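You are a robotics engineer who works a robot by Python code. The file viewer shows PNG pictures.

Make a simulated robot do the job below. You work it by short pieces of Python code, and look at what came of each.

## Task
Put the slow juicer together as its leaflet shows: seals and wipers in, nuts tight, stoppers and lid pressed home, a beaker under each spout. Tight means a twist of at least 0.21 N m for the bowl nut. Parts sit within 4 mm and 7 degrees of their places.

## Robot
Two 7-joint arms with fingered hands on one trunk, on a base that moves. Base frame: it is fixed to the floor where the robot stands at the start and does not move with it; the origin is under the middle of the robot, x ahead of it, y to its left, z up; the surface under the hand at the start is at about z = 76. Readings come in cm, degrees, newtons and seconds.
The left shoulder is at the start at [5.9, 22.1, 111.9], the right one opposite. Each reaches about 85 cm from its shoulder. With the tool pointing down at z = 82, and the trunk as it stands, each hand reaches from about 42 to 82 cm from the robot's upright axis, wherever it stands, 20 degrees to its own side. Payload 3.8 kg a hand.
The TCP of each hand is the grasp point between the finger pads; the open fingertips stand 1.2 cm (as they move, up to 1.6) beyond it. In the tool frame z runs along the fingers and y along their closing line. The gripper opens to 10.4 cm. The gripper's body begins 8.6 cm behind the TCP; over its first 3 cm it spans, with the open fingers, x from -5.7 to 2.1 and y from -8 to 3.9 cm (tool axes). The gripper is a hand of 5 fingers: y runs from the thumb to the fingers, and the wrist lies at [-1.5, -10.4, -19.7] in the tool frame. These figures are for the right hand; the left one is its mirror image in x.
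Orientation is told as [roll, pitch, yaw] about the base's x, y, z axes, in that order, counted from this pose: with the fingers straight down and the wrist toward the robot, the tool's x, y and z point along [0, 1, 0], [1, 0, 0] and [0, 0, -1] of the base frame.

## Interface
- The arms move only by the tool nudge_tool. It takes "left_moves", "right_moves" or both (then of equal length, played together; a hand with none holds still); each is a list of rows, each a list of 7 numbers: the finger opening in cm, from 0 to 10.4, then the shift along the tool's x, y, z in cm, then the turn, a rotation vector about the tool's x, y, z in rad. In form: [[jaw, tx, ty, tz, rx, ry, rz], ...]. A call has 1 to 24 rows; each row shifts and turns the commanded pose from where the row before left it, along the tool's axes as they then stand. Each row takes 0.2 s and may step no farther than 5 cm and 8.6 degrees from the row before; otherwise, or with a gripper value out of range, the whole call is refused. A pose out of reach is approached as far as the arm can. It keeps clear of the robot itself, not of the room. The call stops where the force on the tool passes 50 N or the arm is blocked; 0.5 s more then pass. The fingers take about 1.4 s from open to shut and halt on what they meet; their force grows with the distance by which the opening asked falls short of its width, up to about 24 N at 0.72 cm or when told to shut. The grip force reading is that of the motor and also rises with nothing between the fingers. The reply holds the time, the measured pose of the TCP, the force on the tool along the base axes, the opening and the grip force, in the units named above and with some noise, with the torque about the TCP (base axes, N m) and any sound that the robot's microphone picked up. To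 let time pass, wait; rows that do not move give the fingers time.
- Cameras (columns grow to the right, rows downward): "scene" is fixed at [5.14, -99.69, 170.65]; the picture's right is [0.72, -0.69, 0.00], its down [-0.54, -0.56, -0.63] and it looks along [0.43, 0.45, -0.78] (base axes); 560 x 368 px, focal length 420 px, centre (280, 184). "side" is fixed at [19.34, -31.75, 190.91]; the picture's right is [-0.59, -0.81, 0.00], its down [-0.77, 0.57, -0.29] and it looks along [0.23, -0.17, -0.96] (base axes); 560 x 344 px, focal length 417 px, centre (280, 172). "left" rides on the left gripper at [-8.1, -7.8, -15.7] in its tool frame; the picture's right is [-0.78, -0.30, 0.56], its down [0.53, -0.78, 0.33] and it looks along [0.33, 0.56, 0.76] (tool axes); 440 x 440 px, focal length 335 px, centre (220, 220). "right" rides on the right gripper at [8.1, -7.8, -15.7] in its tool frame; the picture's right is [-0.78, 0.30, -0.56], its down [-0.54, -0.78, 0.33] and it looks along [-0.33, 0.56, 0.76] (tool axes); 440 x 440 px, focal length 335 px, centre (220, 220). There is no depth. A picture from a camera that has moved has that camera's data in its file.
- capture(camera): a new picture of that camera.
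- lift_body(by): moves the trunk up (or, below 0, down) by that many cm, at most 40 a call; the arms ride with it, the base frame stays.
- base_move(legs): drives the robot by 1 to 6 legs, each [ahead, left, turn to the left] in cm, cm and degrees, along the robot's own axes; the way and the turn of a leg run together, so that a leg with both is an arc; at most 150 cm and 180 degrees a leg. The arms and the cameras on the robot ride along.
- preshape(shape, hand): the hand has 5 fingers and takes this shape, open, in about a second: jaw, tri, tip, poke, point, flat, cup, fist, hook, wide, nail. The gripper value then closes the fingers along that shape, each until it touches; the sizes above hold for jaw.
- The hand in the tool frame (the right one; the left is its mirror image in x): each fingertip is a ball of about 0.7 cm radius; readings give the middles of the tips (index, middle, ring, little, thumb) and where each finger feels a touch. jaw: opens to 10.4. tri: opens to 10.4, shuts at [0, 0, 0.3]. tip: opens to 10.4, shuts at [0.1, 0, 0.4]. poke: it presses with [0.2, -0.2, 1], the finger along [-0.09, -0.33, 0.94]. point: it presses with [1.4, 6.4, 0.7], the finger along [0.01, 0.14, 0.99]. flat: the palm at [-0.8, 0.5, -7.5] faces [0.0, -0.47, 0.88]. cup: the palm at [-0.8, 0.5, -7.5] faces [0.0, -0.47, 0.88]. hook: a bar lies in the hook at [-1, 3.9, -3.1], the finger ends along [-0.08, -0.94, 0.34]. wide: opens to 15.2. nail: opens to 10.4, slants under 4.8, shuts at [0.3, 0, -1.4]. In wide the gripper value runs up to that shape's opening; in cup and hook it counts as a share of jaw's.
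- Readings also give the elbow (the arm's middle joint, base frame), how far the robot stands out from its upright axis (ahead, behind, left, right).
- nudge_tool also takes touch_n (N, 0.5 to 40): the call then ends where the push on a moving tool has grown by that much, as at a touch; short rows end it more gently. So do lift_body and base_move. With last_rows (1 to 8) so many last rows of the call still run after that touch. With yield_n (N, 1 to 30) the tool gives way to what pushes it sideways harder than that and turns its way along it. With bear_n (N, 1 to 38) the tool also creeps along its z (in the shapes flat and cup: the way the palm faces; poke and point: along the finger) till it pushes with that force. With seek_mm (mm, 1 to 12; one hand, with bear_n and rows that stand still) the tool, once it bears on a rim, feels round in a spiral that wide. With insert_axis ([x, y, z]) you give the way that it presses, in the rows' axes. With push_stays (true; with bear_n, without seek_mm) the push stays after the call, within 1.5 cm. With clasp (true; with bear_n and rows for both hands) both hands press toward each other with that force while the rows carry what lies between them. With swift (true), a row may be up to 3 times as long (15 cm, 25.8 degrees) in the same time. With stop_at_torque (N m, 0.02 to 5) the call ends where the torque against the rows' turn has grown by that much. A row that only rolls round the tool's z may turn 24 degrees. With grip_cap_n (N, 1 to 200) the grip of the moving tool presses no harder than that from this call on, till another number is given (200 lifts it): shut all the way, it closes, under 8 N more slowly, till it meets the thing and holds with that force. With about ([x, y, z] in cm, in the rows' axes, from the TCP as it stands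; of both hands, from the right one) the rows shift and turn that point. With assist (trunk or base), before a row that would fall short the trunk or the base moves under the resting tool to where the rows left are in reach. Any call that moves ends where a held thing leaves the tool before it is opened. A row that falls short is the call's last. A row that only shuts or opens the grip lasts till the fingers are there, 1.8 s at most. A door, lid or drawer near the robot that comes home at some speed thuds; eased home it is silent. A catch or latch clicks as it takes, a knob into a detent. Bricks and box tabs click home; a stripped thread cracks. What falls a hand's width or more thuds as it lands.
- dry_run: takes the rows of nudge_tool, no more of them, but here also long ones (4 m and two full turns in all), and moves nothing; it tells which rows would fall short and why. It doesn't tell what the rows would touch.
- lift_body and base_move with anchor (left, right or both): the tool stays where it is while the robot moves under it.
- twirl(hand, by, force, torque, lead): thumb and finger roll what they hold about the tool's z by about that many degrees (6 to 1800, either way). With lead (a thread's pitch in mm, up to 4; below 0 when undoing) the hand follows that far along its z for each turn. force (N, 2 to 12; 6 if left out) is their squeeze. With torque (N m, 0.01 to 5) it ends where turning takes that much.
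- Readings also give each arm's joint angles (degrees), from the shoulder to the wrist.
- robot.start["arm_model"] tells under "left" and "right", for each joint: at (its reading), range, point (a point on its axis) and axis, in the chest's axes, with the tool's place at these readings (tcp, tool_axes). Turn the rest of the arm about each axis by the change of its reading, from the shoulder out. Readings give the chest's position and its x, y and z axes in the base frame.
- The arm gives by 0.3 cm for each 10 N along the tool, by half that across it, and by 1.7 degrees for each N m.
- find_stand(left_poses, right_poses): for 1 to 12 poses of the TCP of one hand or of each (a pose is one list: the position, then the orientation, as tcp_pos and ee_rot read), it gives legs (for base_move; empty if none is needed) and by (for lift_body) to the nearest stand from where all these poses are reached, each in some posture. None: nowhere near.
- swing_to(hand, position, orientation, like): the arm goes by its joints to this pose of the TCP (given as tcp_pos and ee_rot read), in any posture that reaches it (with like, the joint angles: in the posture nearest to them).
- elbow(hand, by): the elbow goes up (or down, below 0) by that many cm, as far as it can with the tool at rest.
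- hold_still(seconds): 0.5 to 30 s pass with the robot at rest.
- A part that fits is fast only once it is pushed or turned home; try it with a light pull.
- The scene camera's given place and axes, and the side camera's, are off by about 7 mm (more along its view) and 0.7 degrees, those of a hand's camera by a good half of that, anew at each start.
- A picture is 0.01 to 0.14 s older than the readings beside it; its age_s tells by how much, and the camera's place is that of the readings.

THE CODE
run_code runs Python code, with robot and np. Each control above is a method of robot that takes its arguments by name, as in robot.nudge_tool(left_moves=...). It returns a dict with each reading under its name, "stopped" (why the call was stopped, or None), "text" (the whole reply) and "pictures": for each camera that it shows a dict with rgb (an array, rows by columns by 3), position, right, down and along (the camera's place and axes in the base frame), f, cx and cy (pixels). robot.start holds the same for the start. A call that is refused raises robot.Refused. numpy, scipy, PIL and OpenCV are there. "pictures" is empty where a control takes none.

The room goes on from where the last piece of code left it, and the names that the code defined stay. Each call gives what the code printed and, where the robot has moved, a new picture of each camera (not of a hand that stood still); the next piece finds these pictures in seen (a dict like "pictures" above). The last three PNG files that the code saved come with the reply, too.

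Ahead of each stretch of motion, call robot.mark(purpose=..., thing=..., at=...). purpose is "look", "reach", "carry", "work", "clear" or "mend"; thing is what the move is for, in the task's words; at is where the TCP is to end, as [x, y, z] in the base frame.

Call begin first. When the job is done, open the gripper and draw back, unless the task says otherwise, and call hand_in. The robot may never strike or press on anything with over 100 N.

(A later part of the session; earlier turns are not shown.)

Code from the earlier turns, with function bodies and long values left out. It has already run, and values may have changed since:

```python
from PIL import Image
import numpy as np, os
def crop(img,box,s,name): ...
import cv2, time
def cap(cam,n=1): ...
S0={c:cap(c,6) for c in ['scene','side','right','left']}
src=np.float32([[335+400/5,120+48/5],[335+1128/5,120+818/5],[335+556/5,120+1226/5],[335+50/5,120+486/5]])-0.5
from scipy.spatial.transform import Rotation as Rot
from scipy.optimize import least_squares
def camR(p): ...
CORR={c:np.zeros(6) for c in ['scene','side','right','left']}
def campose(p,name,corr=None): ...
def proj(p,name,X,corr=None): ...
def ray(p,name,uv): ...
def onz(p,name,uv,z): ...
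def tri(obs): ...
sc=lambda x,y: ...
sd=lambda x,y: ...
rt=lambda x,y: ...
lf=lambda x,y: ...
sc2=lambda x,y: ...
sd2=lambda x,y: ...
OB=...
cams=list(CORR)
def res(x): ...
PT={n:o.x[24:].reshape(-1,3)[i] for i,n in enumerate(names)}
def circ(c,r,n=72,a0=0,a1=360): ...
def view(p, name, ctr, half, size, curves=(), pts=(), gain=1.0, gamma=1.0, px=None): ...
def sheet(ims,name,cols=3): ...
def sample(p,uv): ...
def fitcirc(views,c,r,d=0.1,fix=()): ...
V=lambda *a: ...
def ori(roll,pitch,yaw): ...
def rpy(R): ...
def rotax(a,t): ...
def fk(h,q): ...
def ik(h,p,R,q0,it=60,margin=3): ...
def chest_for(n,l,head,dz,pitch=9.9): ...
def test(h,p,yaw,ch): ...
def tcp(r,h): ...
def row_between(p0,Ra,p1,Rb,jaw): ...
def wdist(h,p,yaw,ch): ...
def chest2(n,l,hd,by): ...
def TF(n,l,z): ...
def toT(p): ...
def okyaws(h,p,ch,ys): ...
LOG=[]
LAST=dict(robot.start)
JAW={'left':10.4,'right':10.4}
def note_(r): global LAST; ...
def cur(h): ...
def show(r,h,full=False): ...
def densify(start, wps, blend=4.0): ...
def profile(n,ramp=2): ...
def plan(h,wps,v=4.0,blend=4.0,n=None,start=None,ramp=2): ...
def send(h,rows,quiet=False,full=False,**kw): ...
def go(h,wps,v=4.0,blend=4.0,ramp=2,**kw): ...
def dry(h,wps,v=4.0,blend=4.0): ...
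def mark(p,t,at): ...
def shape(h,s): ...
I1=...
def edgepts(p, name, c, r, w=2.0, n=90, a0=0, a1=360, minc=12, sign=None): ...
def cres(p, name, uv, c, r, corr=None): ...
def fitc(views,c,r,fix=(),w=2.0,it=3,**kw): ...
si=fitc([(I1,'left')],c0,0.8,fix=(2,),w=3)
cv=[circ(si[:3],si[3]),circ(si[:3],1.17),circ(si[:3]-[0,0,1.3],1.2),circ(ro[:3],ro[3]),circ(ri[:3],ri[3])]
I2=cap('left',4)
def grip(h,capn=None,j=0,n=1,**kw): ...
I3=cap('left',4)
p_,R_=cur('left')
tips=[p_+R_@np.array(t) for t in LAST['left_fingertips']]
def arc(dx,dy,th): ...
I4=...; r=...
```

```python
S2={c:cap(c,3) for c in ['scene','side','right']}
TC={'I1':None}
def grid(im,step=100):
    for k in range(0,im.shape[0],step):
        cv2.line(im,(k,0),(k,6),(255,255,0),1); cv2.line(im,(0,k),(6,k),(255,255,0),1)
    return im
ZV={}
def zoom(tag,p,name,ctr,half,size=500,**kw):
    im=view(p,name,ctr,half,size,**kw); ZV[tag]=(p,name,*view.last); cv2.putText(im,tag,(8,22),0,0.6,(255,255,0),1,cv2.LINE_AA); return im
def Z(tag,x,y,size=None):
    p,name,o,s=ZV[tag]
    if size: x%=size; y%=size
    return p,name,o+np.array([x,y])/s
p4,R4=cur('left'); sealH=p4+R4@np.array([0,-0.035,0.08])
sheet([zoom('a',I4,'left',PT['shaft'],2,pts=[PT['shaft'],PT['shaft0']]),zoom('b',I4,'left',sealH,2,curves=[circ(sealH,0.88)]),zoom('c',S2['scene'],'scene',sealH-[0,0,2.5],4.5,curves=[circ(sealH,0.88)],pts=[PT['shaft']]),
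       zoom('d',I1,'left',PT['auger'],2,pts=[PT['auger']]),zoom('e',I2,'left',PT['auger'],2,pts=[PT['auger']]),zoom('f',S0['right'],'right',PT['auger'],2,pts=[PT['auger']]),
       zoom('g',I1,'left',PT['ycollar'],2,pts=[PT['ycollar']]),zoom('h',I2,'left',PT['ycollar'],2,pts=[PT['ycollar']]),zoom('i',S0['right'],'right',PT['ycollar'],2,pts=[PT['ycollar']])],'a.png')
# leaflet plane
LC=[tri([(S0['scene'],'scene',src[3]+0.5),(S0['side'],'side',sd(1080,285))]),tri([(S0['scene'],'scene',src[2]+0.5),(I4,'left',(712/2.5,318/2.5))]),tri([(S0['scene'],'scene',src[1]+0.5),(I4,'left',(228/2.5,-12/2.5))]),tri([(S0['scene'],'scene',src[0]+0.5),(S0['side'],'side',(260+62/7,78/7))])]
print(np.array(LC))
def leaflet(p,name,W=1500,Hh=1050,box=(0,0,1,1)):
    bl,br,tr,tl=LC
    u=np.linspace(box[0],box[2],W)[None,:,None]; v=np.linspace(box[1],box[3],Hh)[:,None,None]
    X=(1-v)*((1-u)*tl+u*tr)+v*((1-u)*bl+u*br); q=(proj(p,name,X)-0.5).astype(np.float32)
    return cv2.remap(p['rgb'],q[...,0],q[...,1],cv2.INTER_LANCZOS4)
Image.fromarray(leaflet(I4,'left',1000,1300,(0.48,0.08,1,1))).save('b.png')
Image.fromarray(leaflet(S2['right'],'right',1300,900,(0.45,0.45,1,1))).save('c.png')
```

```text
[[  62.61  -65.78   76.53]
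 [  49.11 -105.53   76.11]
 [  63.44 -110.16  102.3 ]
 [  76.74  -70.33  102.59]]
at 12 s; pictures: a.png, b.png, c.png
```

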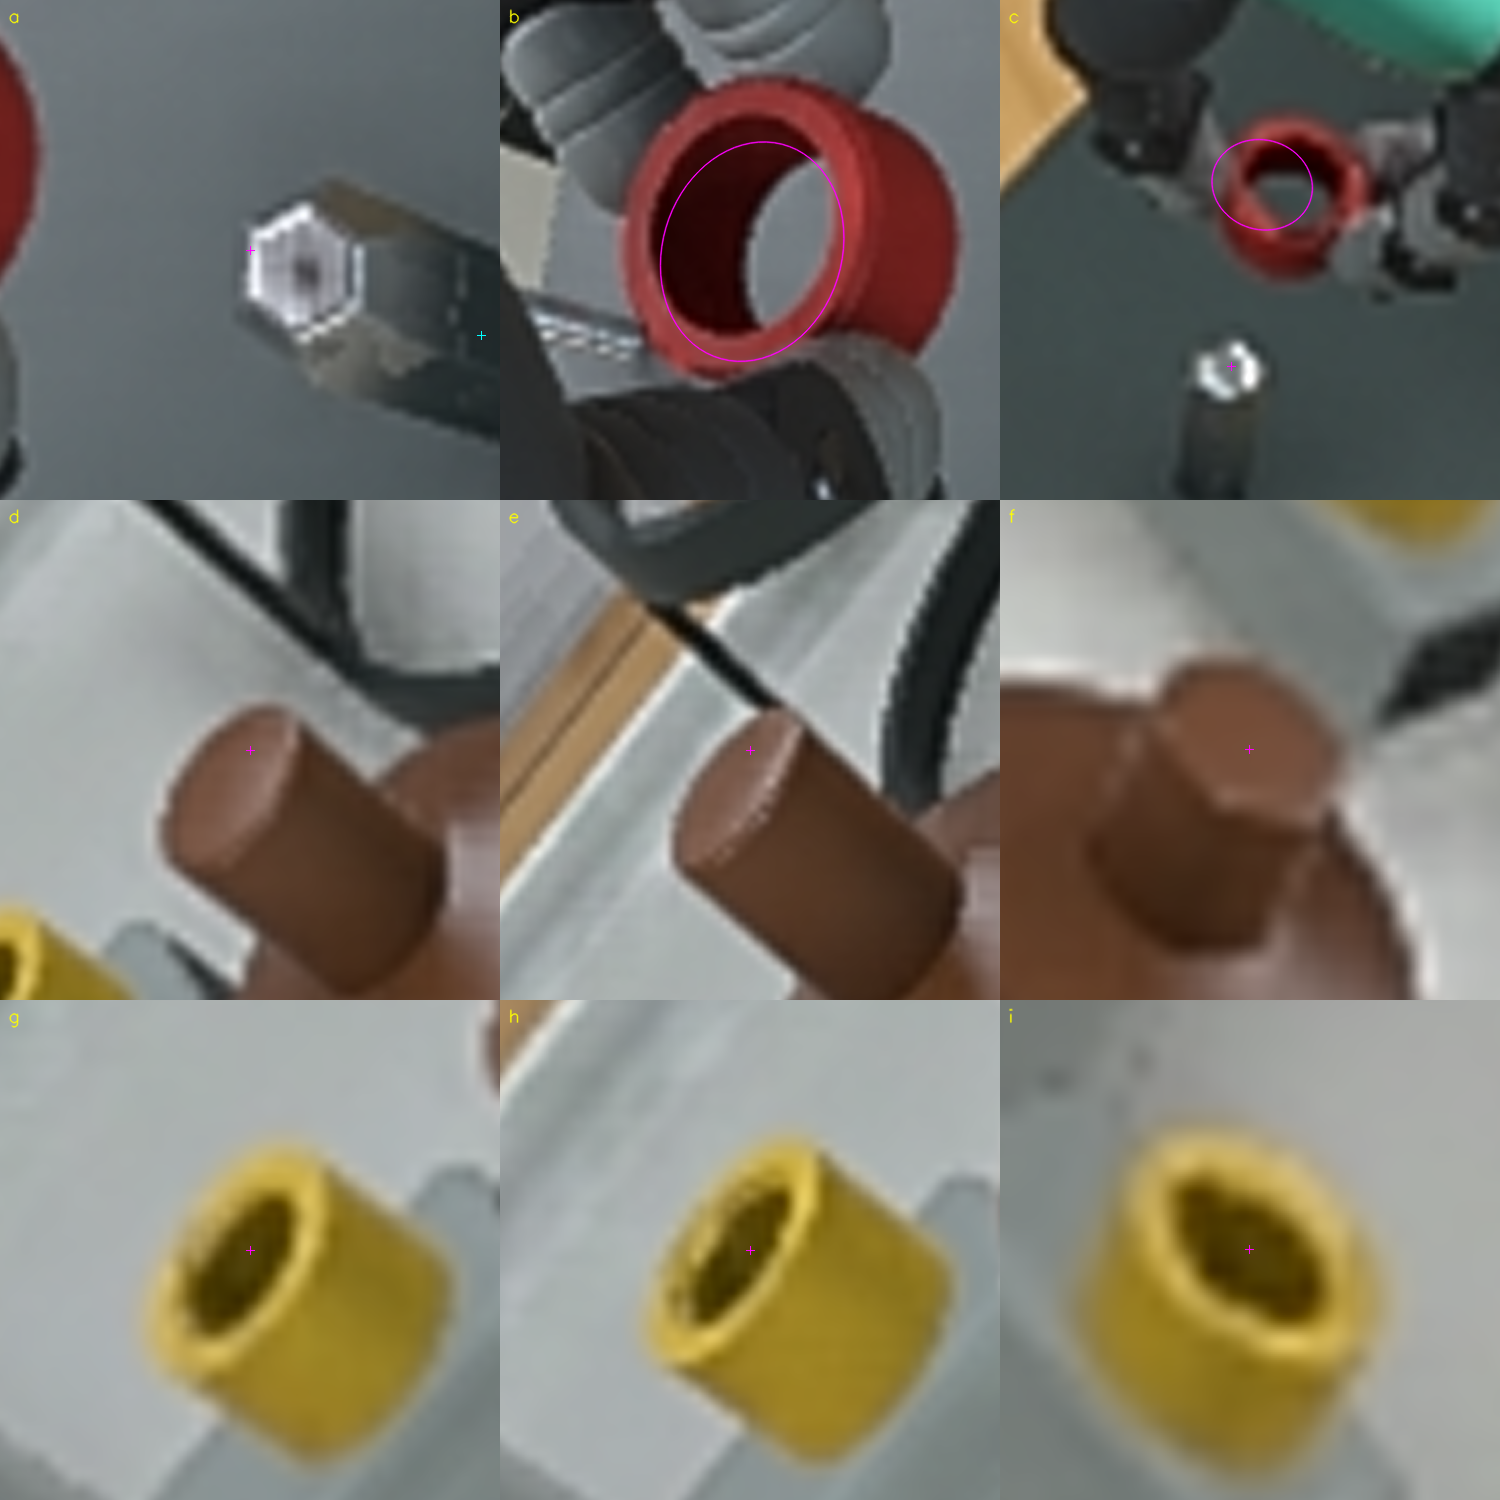

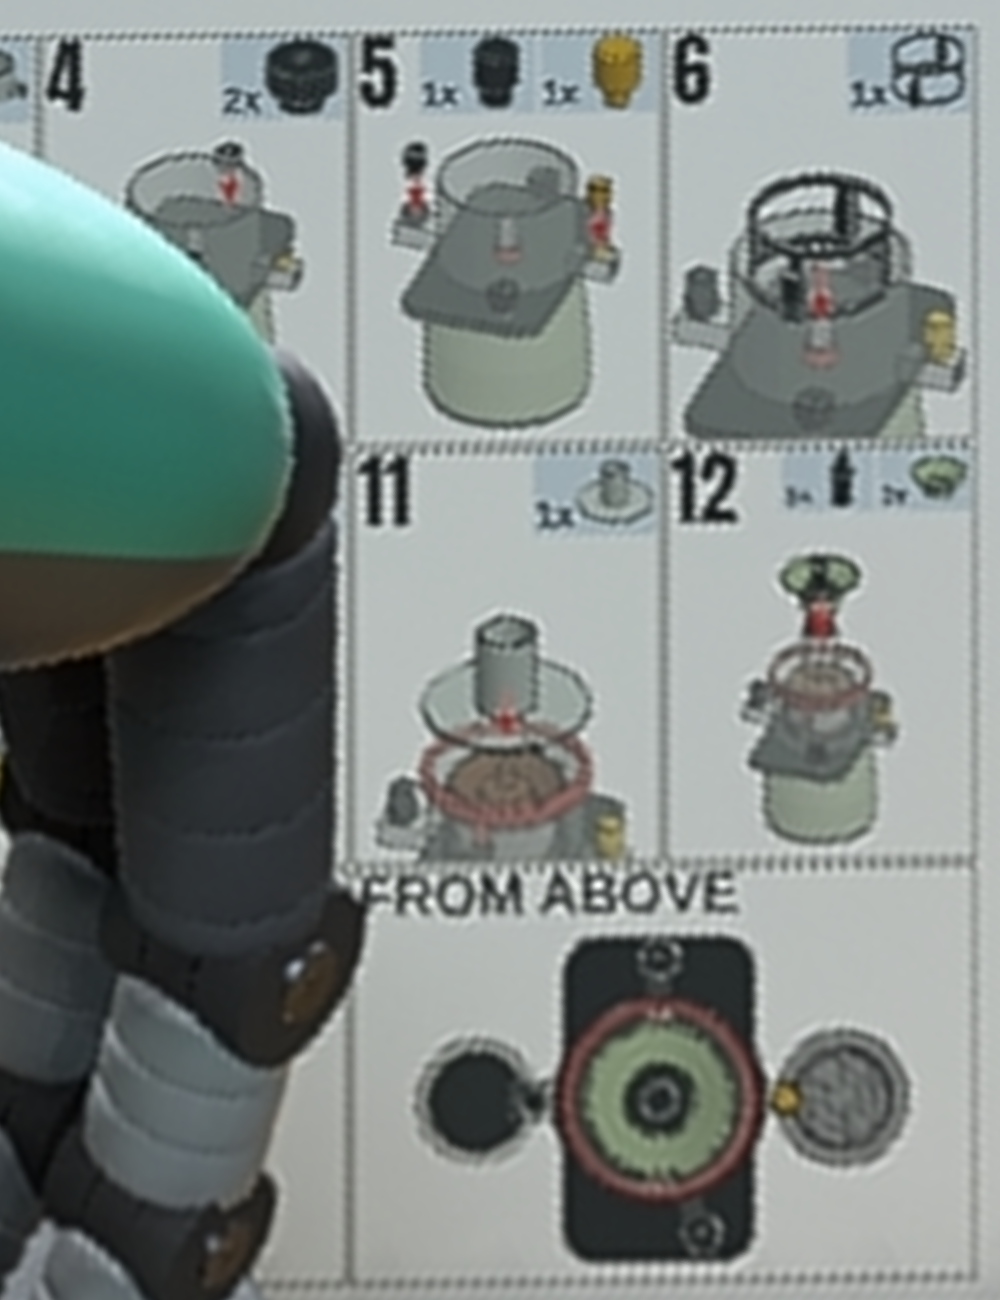

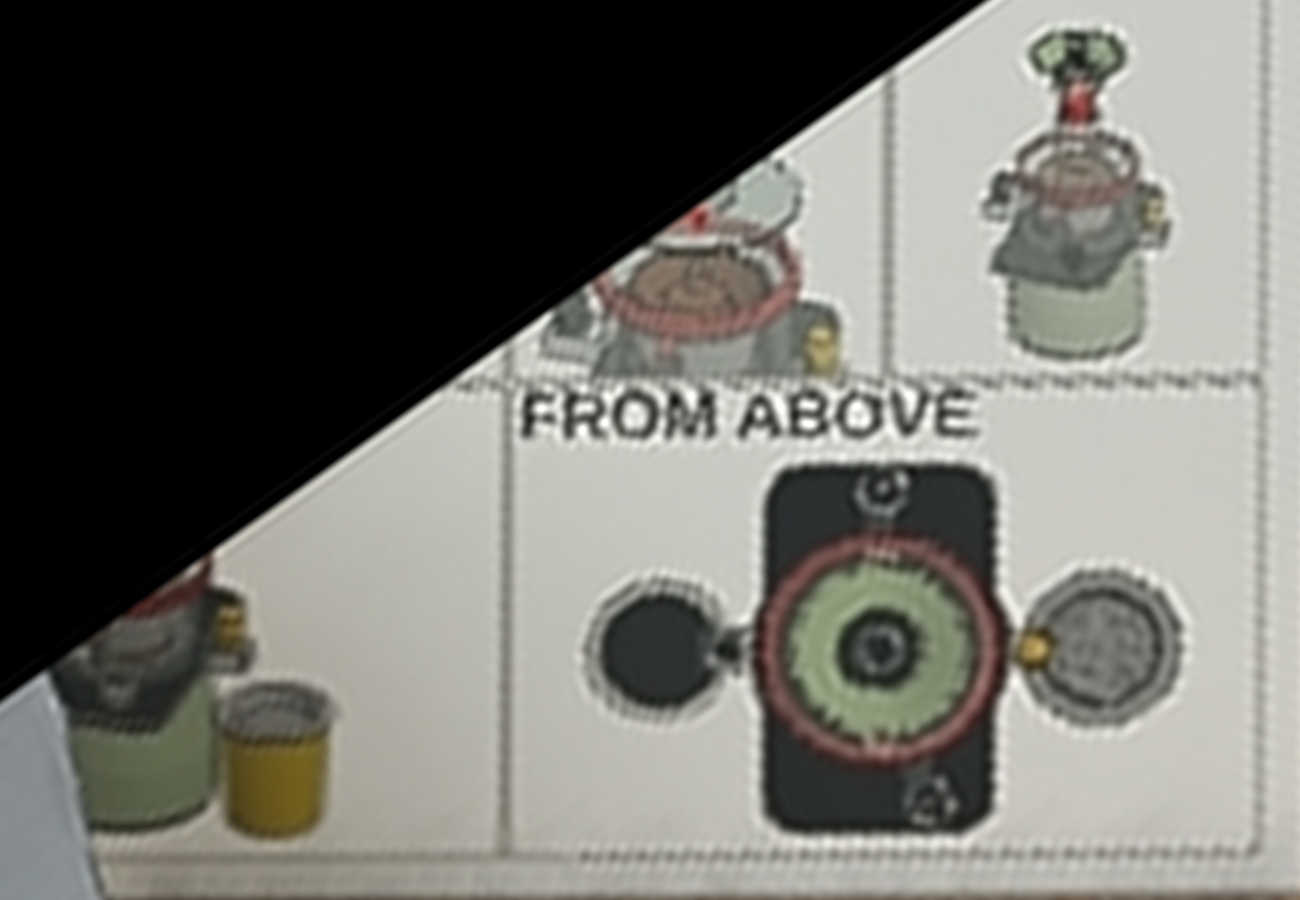

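```python
def mounts():
    out={}
    for h in('left','right'):
        A=[];B=[]
        for r in LOG+[dict(robot.start,cam=robot.start['pictures'])]:
            if h in r['cam']:
                p,R=tcp(r,h); c=r['cam'][h]; A.append(R.T@(c['position']-p)); B.append(R.T@camR(c))
        out[h]=(np.array(A),Rot.from_matrix(B))
    return out
m=mounts()
for h in m: print(h,m[h][0],m[h][1].mean().as_matrix().T, np.degrees((m[h][1].mean().inv()*m[h][1]).as_rotvec()))
```

```text
left [[ -8.01  -7.68 -15.53]] [[-0.77 -0.3   0.56]
 [ 0.54 -0.77  0.33]
 [ 0.33  0.56  0.76]] [[ 0.  0. -0.]]
right [[  8.04  -7.9  -15.55]] [[-0.78  0.3  -0.56]
 [-0.54 -0.78  0.33]
 [-0.33  0.56  0.76]] [[ 0. -0.  0.]]
at 12 s; pictures: none, as the robot has not moved
```

```python
PAIRS={'left':[(robot.start,S0['left']),(LOG[1],I1),(LOG[2],I2),(LOG[3],I3),(LOG[5],I4)],'right':[(robot.start,S0['right']),(LOG[5],S2['right'])]}
def mounts():
    out={}
    for h in PAIRS:
        A=[];B=[]
        for r,c in PAIRS[h]:
            p,R=tcp(r,h); A.append(R.T@(c['position']-p)); B.append(R.T@camR(c))
        out[h]=(np.array(A),Rot.from_matrix(B))
    return out
m=mounts()
for h in m: print(h,m[h][0],m[h][1].mean().as_matrix().T*100, np.degrees((m[h][1].mean().inv()*m[h][1]).as_rotvec()))
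print([r.get('t') for r in LOG])
```

```text
left [[ -8.01  -7.68 -15.53]
 [ -7.99  -7.77 -15.68]
 [ -8.13  -7.7  -15.57]
 [ -8.08  -7.85 -15.5 ]
 [ -8.16  -7.92 -15.75]] [[-77.55 -29.67  55.73]
 [ 53.62 -77.56  33.32]
 [ 33.34  55.72  76.05]] [[ 0.03 -0.01  0.1 ]
 [ 0.02  0.07 -0.02]
 [-0.09 -0.1   0.05]
 [ 0.03 -0.07 -0.08]
 [-0.    0.11 -0.06]]
right [[  8.04  -7.9  -15.55]
 [  8.07  -7.84 -15.71]] [[-77.58  29.6  -55.72]
 [-53.5  -77.68  33.22]
 [-33.46  55.58  76.1 ]] [[ 0.08 -0.05 -0.01]
 [-0.08  0.05  0.01]]
[0.9, 3.8, 5.8, 7.0, 9.3, 12.4]
at 12 s; pictures: none, as the robot has not moved
```

```python
MT={'left':np.array([-8.08,-7.81,-15.62]),'right':np.array([8.08,-7.81,-15.62])}
def orth(M): u,s,vt=np.linalg.svd(M); return u@vt
MR={'right':orth(np.array([[-0.776,0.2966,-0.5567],[-0.5356,-0.776,0.3332],[-0.3332,0.5567,0.761]]).T),'left':orth(np.array([[-0.776,-0.2966,0.5567],[0.5356,-0.776,0.3332],[0.3332,0.5567,0.761]]).T)}
def tool(p,h):
    R=camR(p)@MR[h].T; return np.array(p['position'])-R@MT[h],R
OBS={n:[(S0[c],c,np.array(uv),(1.2 if n in('hopper','strainer','ybeak','kbeak','sieve','cage') else 0.5)) for c,uv in OB[n].items()] for n in OB}
def add(n,z,sig=0.35): OBS.setdefault(n,[]).append((*z,sig))
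OBS['auger']=[o for o in OBS['auger'] if o[1]!='scene']; del OBS['hopper']
add('shaft',Z('a',305,271),0.25); add('shaft',Z('c',229,370),0.3)
add('auger',Z('d',230,286)); add('auger',Z('e',235,287)); add('auger',Z('f',248,242))
add('ycollar',Z('g',240,263)); add('ycollar',Z('h',237,254)); add('ycollar',Z('i',247,250))
for I in(I1,I2):
    x=fitc([(I,'left')],si[:3],0.88,fix=(2,),w=2); add('seal2',(I,'left',proj(I,'left',x[:3])),0.2); print(x)
pt,Rt=tool(I4,'left'); x=fitc([(I4,'left')],pt+Rt@np.array([0,0.15,0]),0.88,fix=(2,),w=3); print(x,fitc.rms)
HELD={'sealH':dict(prior=np.array([0,-0.035,0.08]),sig=np.array([0.05,0.05,0.25]),obs=[(I4,'left',proj(I4,'left',x[:3]),0.2,(pt,Rt)),(*Z('c',295,186),0.35,(pt,Rt))])}
ZP={}
def BA(verbose=True):
    names=[n for n in OBS if len(OBS[n])>1]; hn=list(HELD)
    X0=[PT[n] if n in PT else tri([o[:3] for o in OBS[n]]) for n in names]+[HELD[n]['prior'] for n in hn]
    def res(x):
        C=dict(zip(cams,x[:24].reshape(4,6))); X=x[24:].reshape(-1,3); r=[]
        for i,n in enumerate(names):
            for p,c,uv,s in OBS[n]: r+=list((proj(p,c,X[i],C[c])-uv)/s)
            if n in ZP: r.append((X[i][2]-ZP[n][0])/ZP[n][1])
        for i,n in enumerate(hn):
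            Y=X[len(names)+i]; r+=list((Y-HELD[n]['prior'])/HELD[n]['sig'])
            for p,c,uv,s,(pt,Rt) in HELD[n]['obs']: r+=list((proj(p,c,pt+Rt@Y,C[c])-uv)/s)
        for c in cams: r+=list(C[c]/(np.array([.5,.5,.9,.5,.5,.5]) if c in('scene','side') else 0.28))
        return np.array(r)
    o=least_squares(res,np.r_[np.concatenate([CORR[c] for c in cams]),np.ravel(X0)],loss='soft_l1')
    sd_=np.sqrt(np.diag(np.linalg.pinv(o.jac.T@o.jac)))
    for j,c in enumerate(cams): CORR[c]=o.x[6*j:6*j+6]; print(c,CORR[c],'+-',sd_[6*j:6*j+6])
    X=o.x[24:].reshape(-1,3); SD=sd_[24:].reshape(-1,3)
    for i,n in enumerate(names):
        PT[n]=X[i]
        if verbose is True or n in (verbose or ()): print(n,X[i],SD[i],[(c[:2],np.round(proj(p,c,X[i])-uv,1).tolist()) for p,c,uv,s in OBS[n]])
    for i,n in enumerate(hn):
        HELD[n]['x']=Y=X[len(names)+i]; print(n,Y,[(c[:2],np.round(proj(p,c,pt+Rt@Y)-uv,1).tolist()) for p,c,uv,s,(pt,Rt) in HELD[n]['obs']])
PT['seal2']=si[:3]
BA(); print(pt,rpy(Rt))
```

```text
[ 53.31 -23.3   77.7    0.88]
[ 53.26 -23.31  77.7    0.88]
[ 37.44 -79.1   99.85   0.88] 0.1261900603263087
scene [-0.06 -0.09  0.74 -0.06 -0.13  0.11] +- [0.33 0.36 0.45 0.19 0.21 0.21]
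side [-0.1   0.07 -0.46  0.03  0.15  0.24] +- [0.43 0.42 0.4  0.22 0.21 0.12]
right [-0.08  0.15 -0.49 -0.21  0.14  0.27] +- [0.21 0.21 0.26 0.22 0.24 0.22]
left [ 0.03  0.35  0.14 -0.02 -0.02  0.24] +- [0.13 0.11 0.26 0.22 0.17 0.22]
ycollar [ 77.18 -31.36  79.99] [0.25 0.13 0.26] [('sc', [-0.0, 0.1]), ('si', [-0.4, 0.3]), ('ri', [0.0, 0.2]), ('le', [-0.0, -0.1]), ('le', [-0.1, 0.1]), ('ri', [0.1, 0.2])]
kcollar [ 82.58 -14.33  80.9 ] [0.48 0.19 0.53] [('si', [0.2, 0.0]), ('le', [-0.1, -0.0])]
nutA [ 68.59 -10.02  78.82] [0.3  0.17 0.44] [('sc', [-0.2, 0.3]), ('si', [0.1, 0.1]), ('le', [-0.2, -0.2])]
nutB [ 41.14 -49.11  78.41] [0.19 0.13 0.34] [('sc', [-0.0, 0.1]), ('si', [-0.1, 0.4]), ('ri', [0.2, -0.1])]
pusher [ 63.58 -22.24  87.67] [0.23 0.15 0.33] [('sc', [0.1, 0.1]), ('si', [-0.3, 0.2]), ('le', [0.1, -0.0])]
auger [ 67.52 -33.    83.99] [0.22 0.11 0.25] [('si', [-1.9, -0.5]), ('ri', [-0.1, -0.4]), ('le', [0.3, -0.1]), ('le', [-0.0, -0.0]), ('ri', [-0.2, -0.1])]
ystop [ 43.48 -33.9   79.37] [0.22 0.14 0.43] [('sc', [-0.0, 0.2]), ('si', [0.3, 0.1]), ('ri', [0.0, -0.2])]
kstop [ 41.86 -38.52  79.36] [0.2  0.13 0.39] [('sc', [0.1, -0.0]), ('si', [-0.0, 0.3]), ('ri', [0.1, -0.0])]
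seal [ 50.43 -24.83  78.1 ] [0.25 0.19 0.45] [('sc', [-0.0, 0.0]), ('si', [-0.0, -0.0])]
wip1 [ 40.09 -43.17  82.9 ] [0.19 0.12 0.35] [('sc', [-0.0, -0.1]), ('si', [-0.3, -0.3]), ('ri', [-0.0, 0.2])]
wip2 [ 38.44 -47.92  82.84] [0.18 0.13 0.36] [('sc', [0.2, -0.3]), ('si', [0.1, -0.5]), ('ri', [-0.2, 0.2])]
bowlhole [ 80.18 -22.86  77.32] [0.31 0.18 0.35] [('sc', [-0.1, -0.1]), ('si', [0.5, -0.2]), ('ri', [0.6, -0.4]), ('le', [0.0, 1.2])]
earN [ 70.44 -22.44  77.2 ] [0.26 0.15 0.33] [('sc', [0.1, -0.0]), ('si', [-0.2, 0.4]), ('ri', [-0.3, 0.3]), ('le', [-0.0, -0.5])]
earF [ 89.62 -26.24  77.27] [0.38 0.21 0.38] [('sc', [0.1, -0.2]), ('le', [0.1, 0.1])]
shaft [ 36.04 -79.1   94.43] [0.13 0.06 0.31] [('sc', [-0.0, 0.3]), ('si', [0.6, 0.4]), ('le', [-0.1, 0.0]), ('sc', [0.1, 0.1])]
shaft0 [ 36.11 -79.08  89.46] [0.19 0.13 0.39] [('sc', [0.2, -0.1]), ('si', [0.1, 0.3])]
studF [ 46.02 -78.5   92.1 ] [0.19 0.13 0.36] [('sc', [-0.1, 0.0]), ('si', [-0.0, -0.1])]
studF0 [ 46.15 -78.43  89.29] [0.21 0.14 0.38] [('sc', [-0.2, 0.1]), ('si', [-0.1, -0.4])]
studN [ 26.87 -82.66  91.87] [0.17 0.13 0.4 ] [('sc', [0.0, -0.0]), ('si', [0.0, 0.0])]
studN0 [ 26.86 -82.63  89.28] [0.18 0.13 0.41] [('sc', [-0.0, 0.0]), ('si', [-0.0, -0.0])]
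chute [ 56.69 -10.19  84.33] [0.23 0.14 0.44] [('sc', [0.0, -0.3]), ('si', [0.6, -0.7]), ('le', [-0.1, 0.2])]
strainer [ 64.77 -42.41  82.9 ] [0.43 0.18 0.53] [('sc', [-0.3, 0.1]), ('si', [-0.1, -0.3]), ('ri', [-0.0, 0.1])]
ybeak [ 74.55 -58.24  86.37] [0.41 0.21 0.46] [('sc', [0.0, 0.3]), ('si', [-0.1, 0.2]), ('ri', [0.1, -0.2])]
kbeak [ 64.33 -54.57  86.25] [0.44 0.28 0.69] [('sc', [-0.0, 0.0]), ('si', [-0.0, -0.0])]
sieve [ 53.8  -51.17  77.33] [0.35 0.2  0.59] [('sc', [-0.2, 0.4]), ('si', [-0.1, 0.1]), ('ri', [0.2, -0.2])]
cage [ 78.17 -41.99  81.81] [0.53 0.22 0.56] [('sc', [-0.1, 0.2]), ('si', [-0.6, 0.4]), ('ri', [0.4, 0.1])]
seal2 [ 53.62 -23.03  76.89] [0.36 0.12 0.54] [('le', [0.2, -0.1]), ('le', [-0.1, 0.1])]
sealH [ 0.   -0.02  0.02] [('le', [0.0, -0.0]), ('sc', [-0.1, -0.4])]
[ 37.31 -78.93  99.85] [  0.12  -0.09 -54.52]
at 12 s; pictures: none, as the robot has not moved
```

```python
OBS['auger']=[o for o in OBS['auger'] if o[1]!='side']; ZP['seal2']=(77.72,0.1)
BA(verbose=['shaft','seal2','auger','studF','studN','shaft0'])
def sync(h,n=3):
    p=cap(h,n); pt,Rt=tool(p,h); PAIRS[h].append((LAST,p))
    EX[h]=(pt,Rt,LAST['t']); return p
EX={}
def cur(h):
    if h in EX and EX[h][2]==LAST['t']: return EX[h][0].copy(),EX[h][1].copy()
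    return tcp(LAST,h)
EX['left']=(*tool(I4,'left'),LAST['t'])
sh=PT['shaft']
r=go('left',[((sh[0],sh[1],96.4),-54.5)],v=1.5)
I5=sync('left',4); pt,Rt=cur('left'); print(pt,rpy(Rt))
S3=cap('scene',3); sealH=pt+Rt@HELD['sealH']['x']
sheet([zoom('a',I5,'left',sh+[0,0,0.5],2.5,700,pts=[sh,PT['shaft0']],curves=[circ(sealH,0.88),circ(sealH-[0,0,1.3],0.88)]),zoom('c',S3,'scene',sh,4.5,700,curves=[circ(sealH,0.88)],pts=[sh])],'a.png')
```

```text
scene [ 0.06 -0.16  0.7  -0.09 -0.23  0.12] +- [0.33 0.37 0.44 0.19 0.2  0.22]
side [-0.06  0.05 -0.42 -0.    0.16  0.17] +- [0.42 0.42 0.4  0.22 0.21 0.12]
right [-0.03  0.15 -0.62 -0.25  0.12  0.19] +- [0.2  0.21 0.25 0.23 0.23 0.21]
left [-0.03  0.24  0.03 -0.25  0.1   0.22] +- [0.13 0.08 0.23 0.17 0.17 0.22]
auger [ 67.47 -32.98  84.04] [0.2  0.11 0.22] [('ri', [0.0, -0.5]), ('le', [0.3, -0.1]), ('le', [-0.0, 0.0]), ('ri', [-0.1, -0.2])]
shaft [ 36.02 -79.08  94.44] [0.12 0.06 0.32] [('sc', [-0.0, 0.3]), ('si', [0.5, 0.4]), ('le', [-0.1, 0.0]), ('sc', [0.0, 0.1])]
shaft0 [ 36.07 -79.07  89.51] [0.18 0.13 0.39] [('sc', [0.2, -0.1]), ('si', [0.1, 0.2])]
studF [ 45.98 -78.48  92.14] [0.19 0.13 0.36] [('sc', [-0.1, 0.1]), ('si', [-0.0, -0.1])]
studN [ 26.84 -82.66  91.91] [0.17 0.12 0.4 ] [('sc', [0.0, -0.0]), ('si', [0.0, 0.0])]
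seal2 [ 53.1  -23.18  77.69] [0.16 0.07 0.11] [('le', [0.3, 0.0]), ('le', [-0.2, -0.0])]
sealH [ 0.   -0.02 -0.03] [('le', [0.0, -0.0]), ('sc', [-0.0, -0.5])]
t 13.6 stopped: None
  left pos [36.04, -79.14, 96.38] rot [0.2, -0.1, -54.5] F [0.5, 0.6, 0.9] T [-0.02, -0.03, -0.01] open 1.63 grip 9.9
   q [104.6, -1.0, -87.2, 85.3, 62.6, -73.0, 60.2] elbow [39.87, -37.86, 114.28]
   | left_touch: [[-0.64, 1.06, 0.4], [0.65, 1.01, 0.38], -, -, [0.05, -1.2, 0.44]]
   | left joints allow a turn about the tool's z of: [100.0, -60.0]
[ 36.06 -78.98  96.43] [  0.09  -0.03 -54.47]
at 14 s; pictures: scene, left, side, a.png
```

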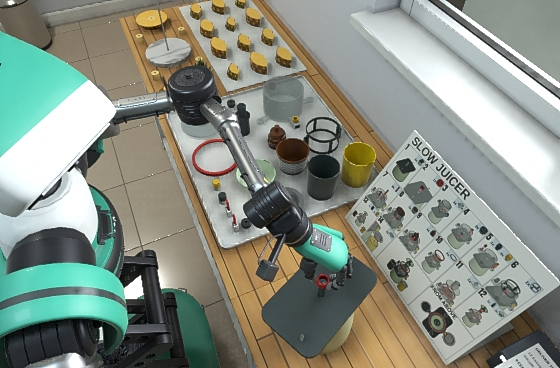

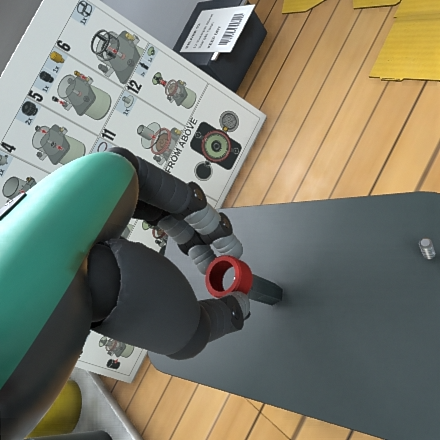

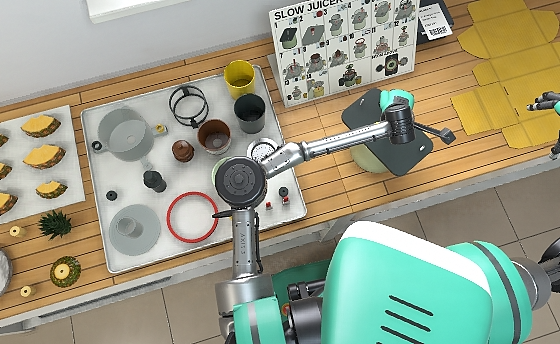

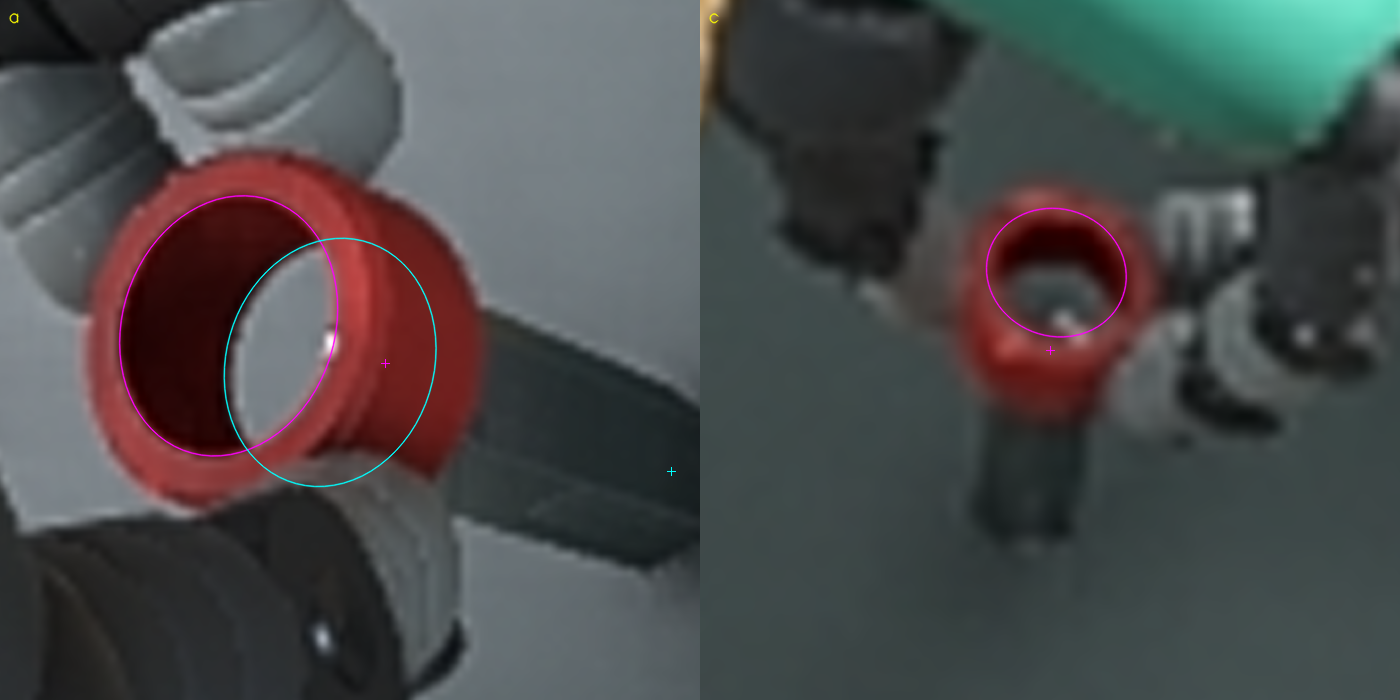

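```python
def line(h,p1,step=0.5,R=None,j=None,lat_first=True):
    # straight rows; the sideways part is done in the first row
    p0,Ra=cur(h); p1=np.array(p1,float); d=p1-p0; n=max(1,int(np.ceil(abs(d[2])/step))) if lat_first else max(1,int(np.ceil(np.linalg.norm(d)/step)))
    Rb=Ra if R is None else (ori(0,0,R) if np.isscalar(R) else R); rows=[];pp,Rp=p0,Ra
    for i in range(1,n+1):
        p=p0+d*i/n
        if lat_first: p[:2]=p1[:2]
        rows.append([float(x) for x in row_between(pp,Rp,p,Rb,JAW[h] if j is None else j)]); pp,Rp=p,Rb
    return rows
r=send('left',line('left',(36.03,-79.08,90.3),0.5),touch_n=6,full=True)
I6=sync('left',4); pt,Rt=cur('left'); print(pt,rpy(Rt))
S3=cap('scene',3); sealH=pt+Rt@HELD['sealH']['x']
sheet([zoom('a',I6,'left',sealH+[0,0,1],3.5,700,pts=[sh,PT['shaft0']],curves=[circ(sealH,0.88),circ(sealH-[0,0,1.4],1.2)]),zoom('c',S3,'scene',sealH,4.5,700,curves=[circ(sealH,0.88)],pts=[sh])],'a.png')
```

```text
t 16.8 stopped: stopped in row 13 (left hand): the force on the tool changed by as much as was asked; the commanded pose now lies on the row's line, as far along as the tool got
  left pos [36.17, -79.18, 91.16] rot [0.2, -0.1, -54.5] F [0.7, 0.0, 1.4] T [0.03, 0.01, 0.03] open 1.82 grip 9.7
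   q [100.3, -0.9, -91.7, 85.8, 57.8, -69.1, 63.0] elbow [40.09, -38.19, 111.68]
   tips [[-0.83, 1.44, 0.36], [0.9, 1.42, 0.36], [2.46, -0.55, -6.64], [3.74, -0.59, -7.05], [0.01, -1.68, 0.24]]
   | left_touch: [[-0.59, 1.13, 0.44], [0.64, 0.87, 0.36], -, -, [-0.06, -1.19, 0.32]]
   | left joints allow a turn about the tool's z of: [100.0, -60.0]
   | stopped in row 13 (left hand): the force on the tool changed by as much as was asked; the commanded pose now lies on the row's line, as far along as the tool got
[ 36.05 -79.24  91.22] [  0.01  -0.13 -54.52]
at 17 s; pictures: scene, left, side, a.png
```

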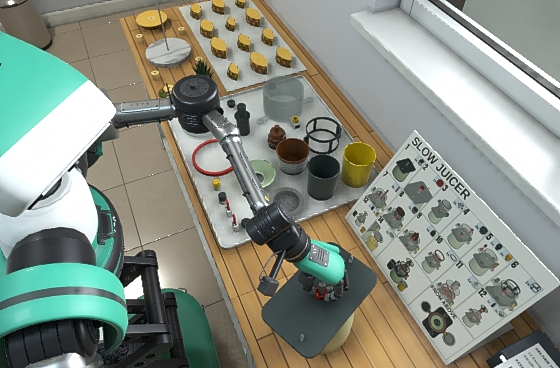

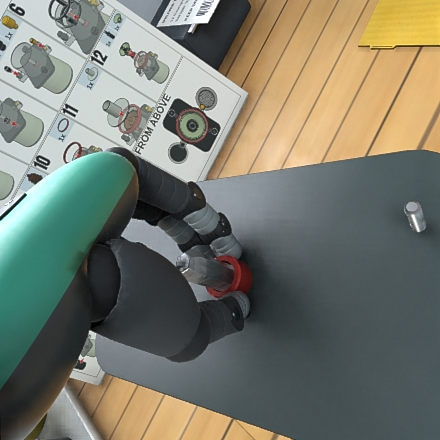

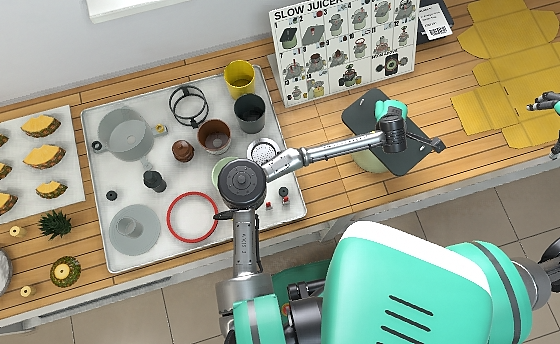

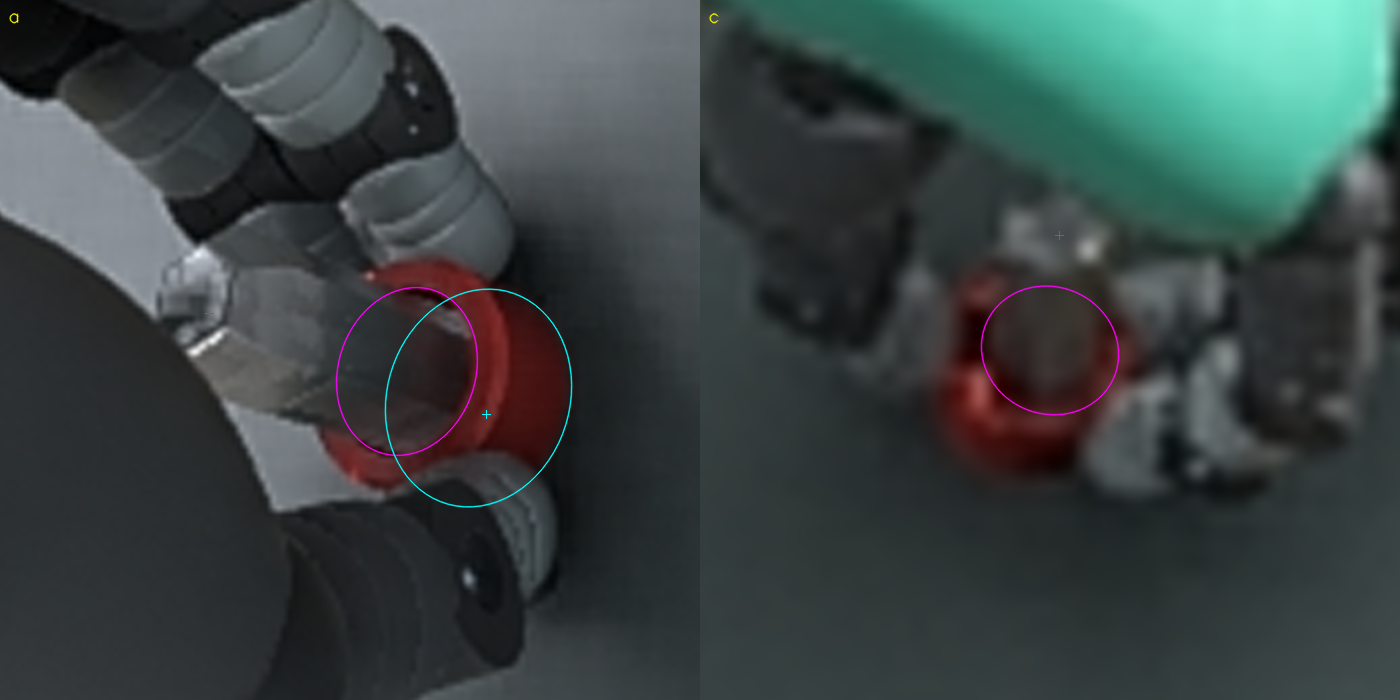

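```python
add('shaft',Z('a',196,293),0.4)
cs=lambda P_,r:[circ(P_,r)]
sheet([zoom('a',I5,'left',PT['studN']-[0,0,1],2.2,pts=[PT['studN'],PT['studN0']]),zoom('b',I6,'left',PT['studN']-[0,0,1],2.2,pts=[PT['studN'],PT['studN0']]),zoom('c',S0['scene'],'scene',PT['studN']-[0,0,1],2.2,pts=[PT['studN'],PT['studN0']]),
zoom('d',S0['side'],'side',PT['studN']-[0,0,1],2.2,pts=[PT['studN'],PT['studN0']]),zoom('e',S0['scene'],'scene',PT['studF']-[0,0,1],2.2,pts=[PT['studF'],PT['studF0']]),zoom('f',S0['side'],'side',PT['studF']-[0,0,1],2.2,pts=[PT['studF'],PT['studF0']]),
zoom('g',I4,'left',PT['shaft0'],2.2,pts=[PT['shaft0']],gamma=0.7),zoom('h',I5,'left',PT['shaft0'],2.2,pts=[PT['shaft0']],gamma=0.7),zoom('i',S0['right'],'right',PT['shaft']-[0,0,2.5],3.5,pts=[PT['shaft'],PT['shaft0']])],'a.png')
Image.fromarray(leaflet(I6,'left',1200,1200,(0.4,0.08,1,1))).save('b.png')
```

```text
at 17 s; pictures: a.png, b.png
```

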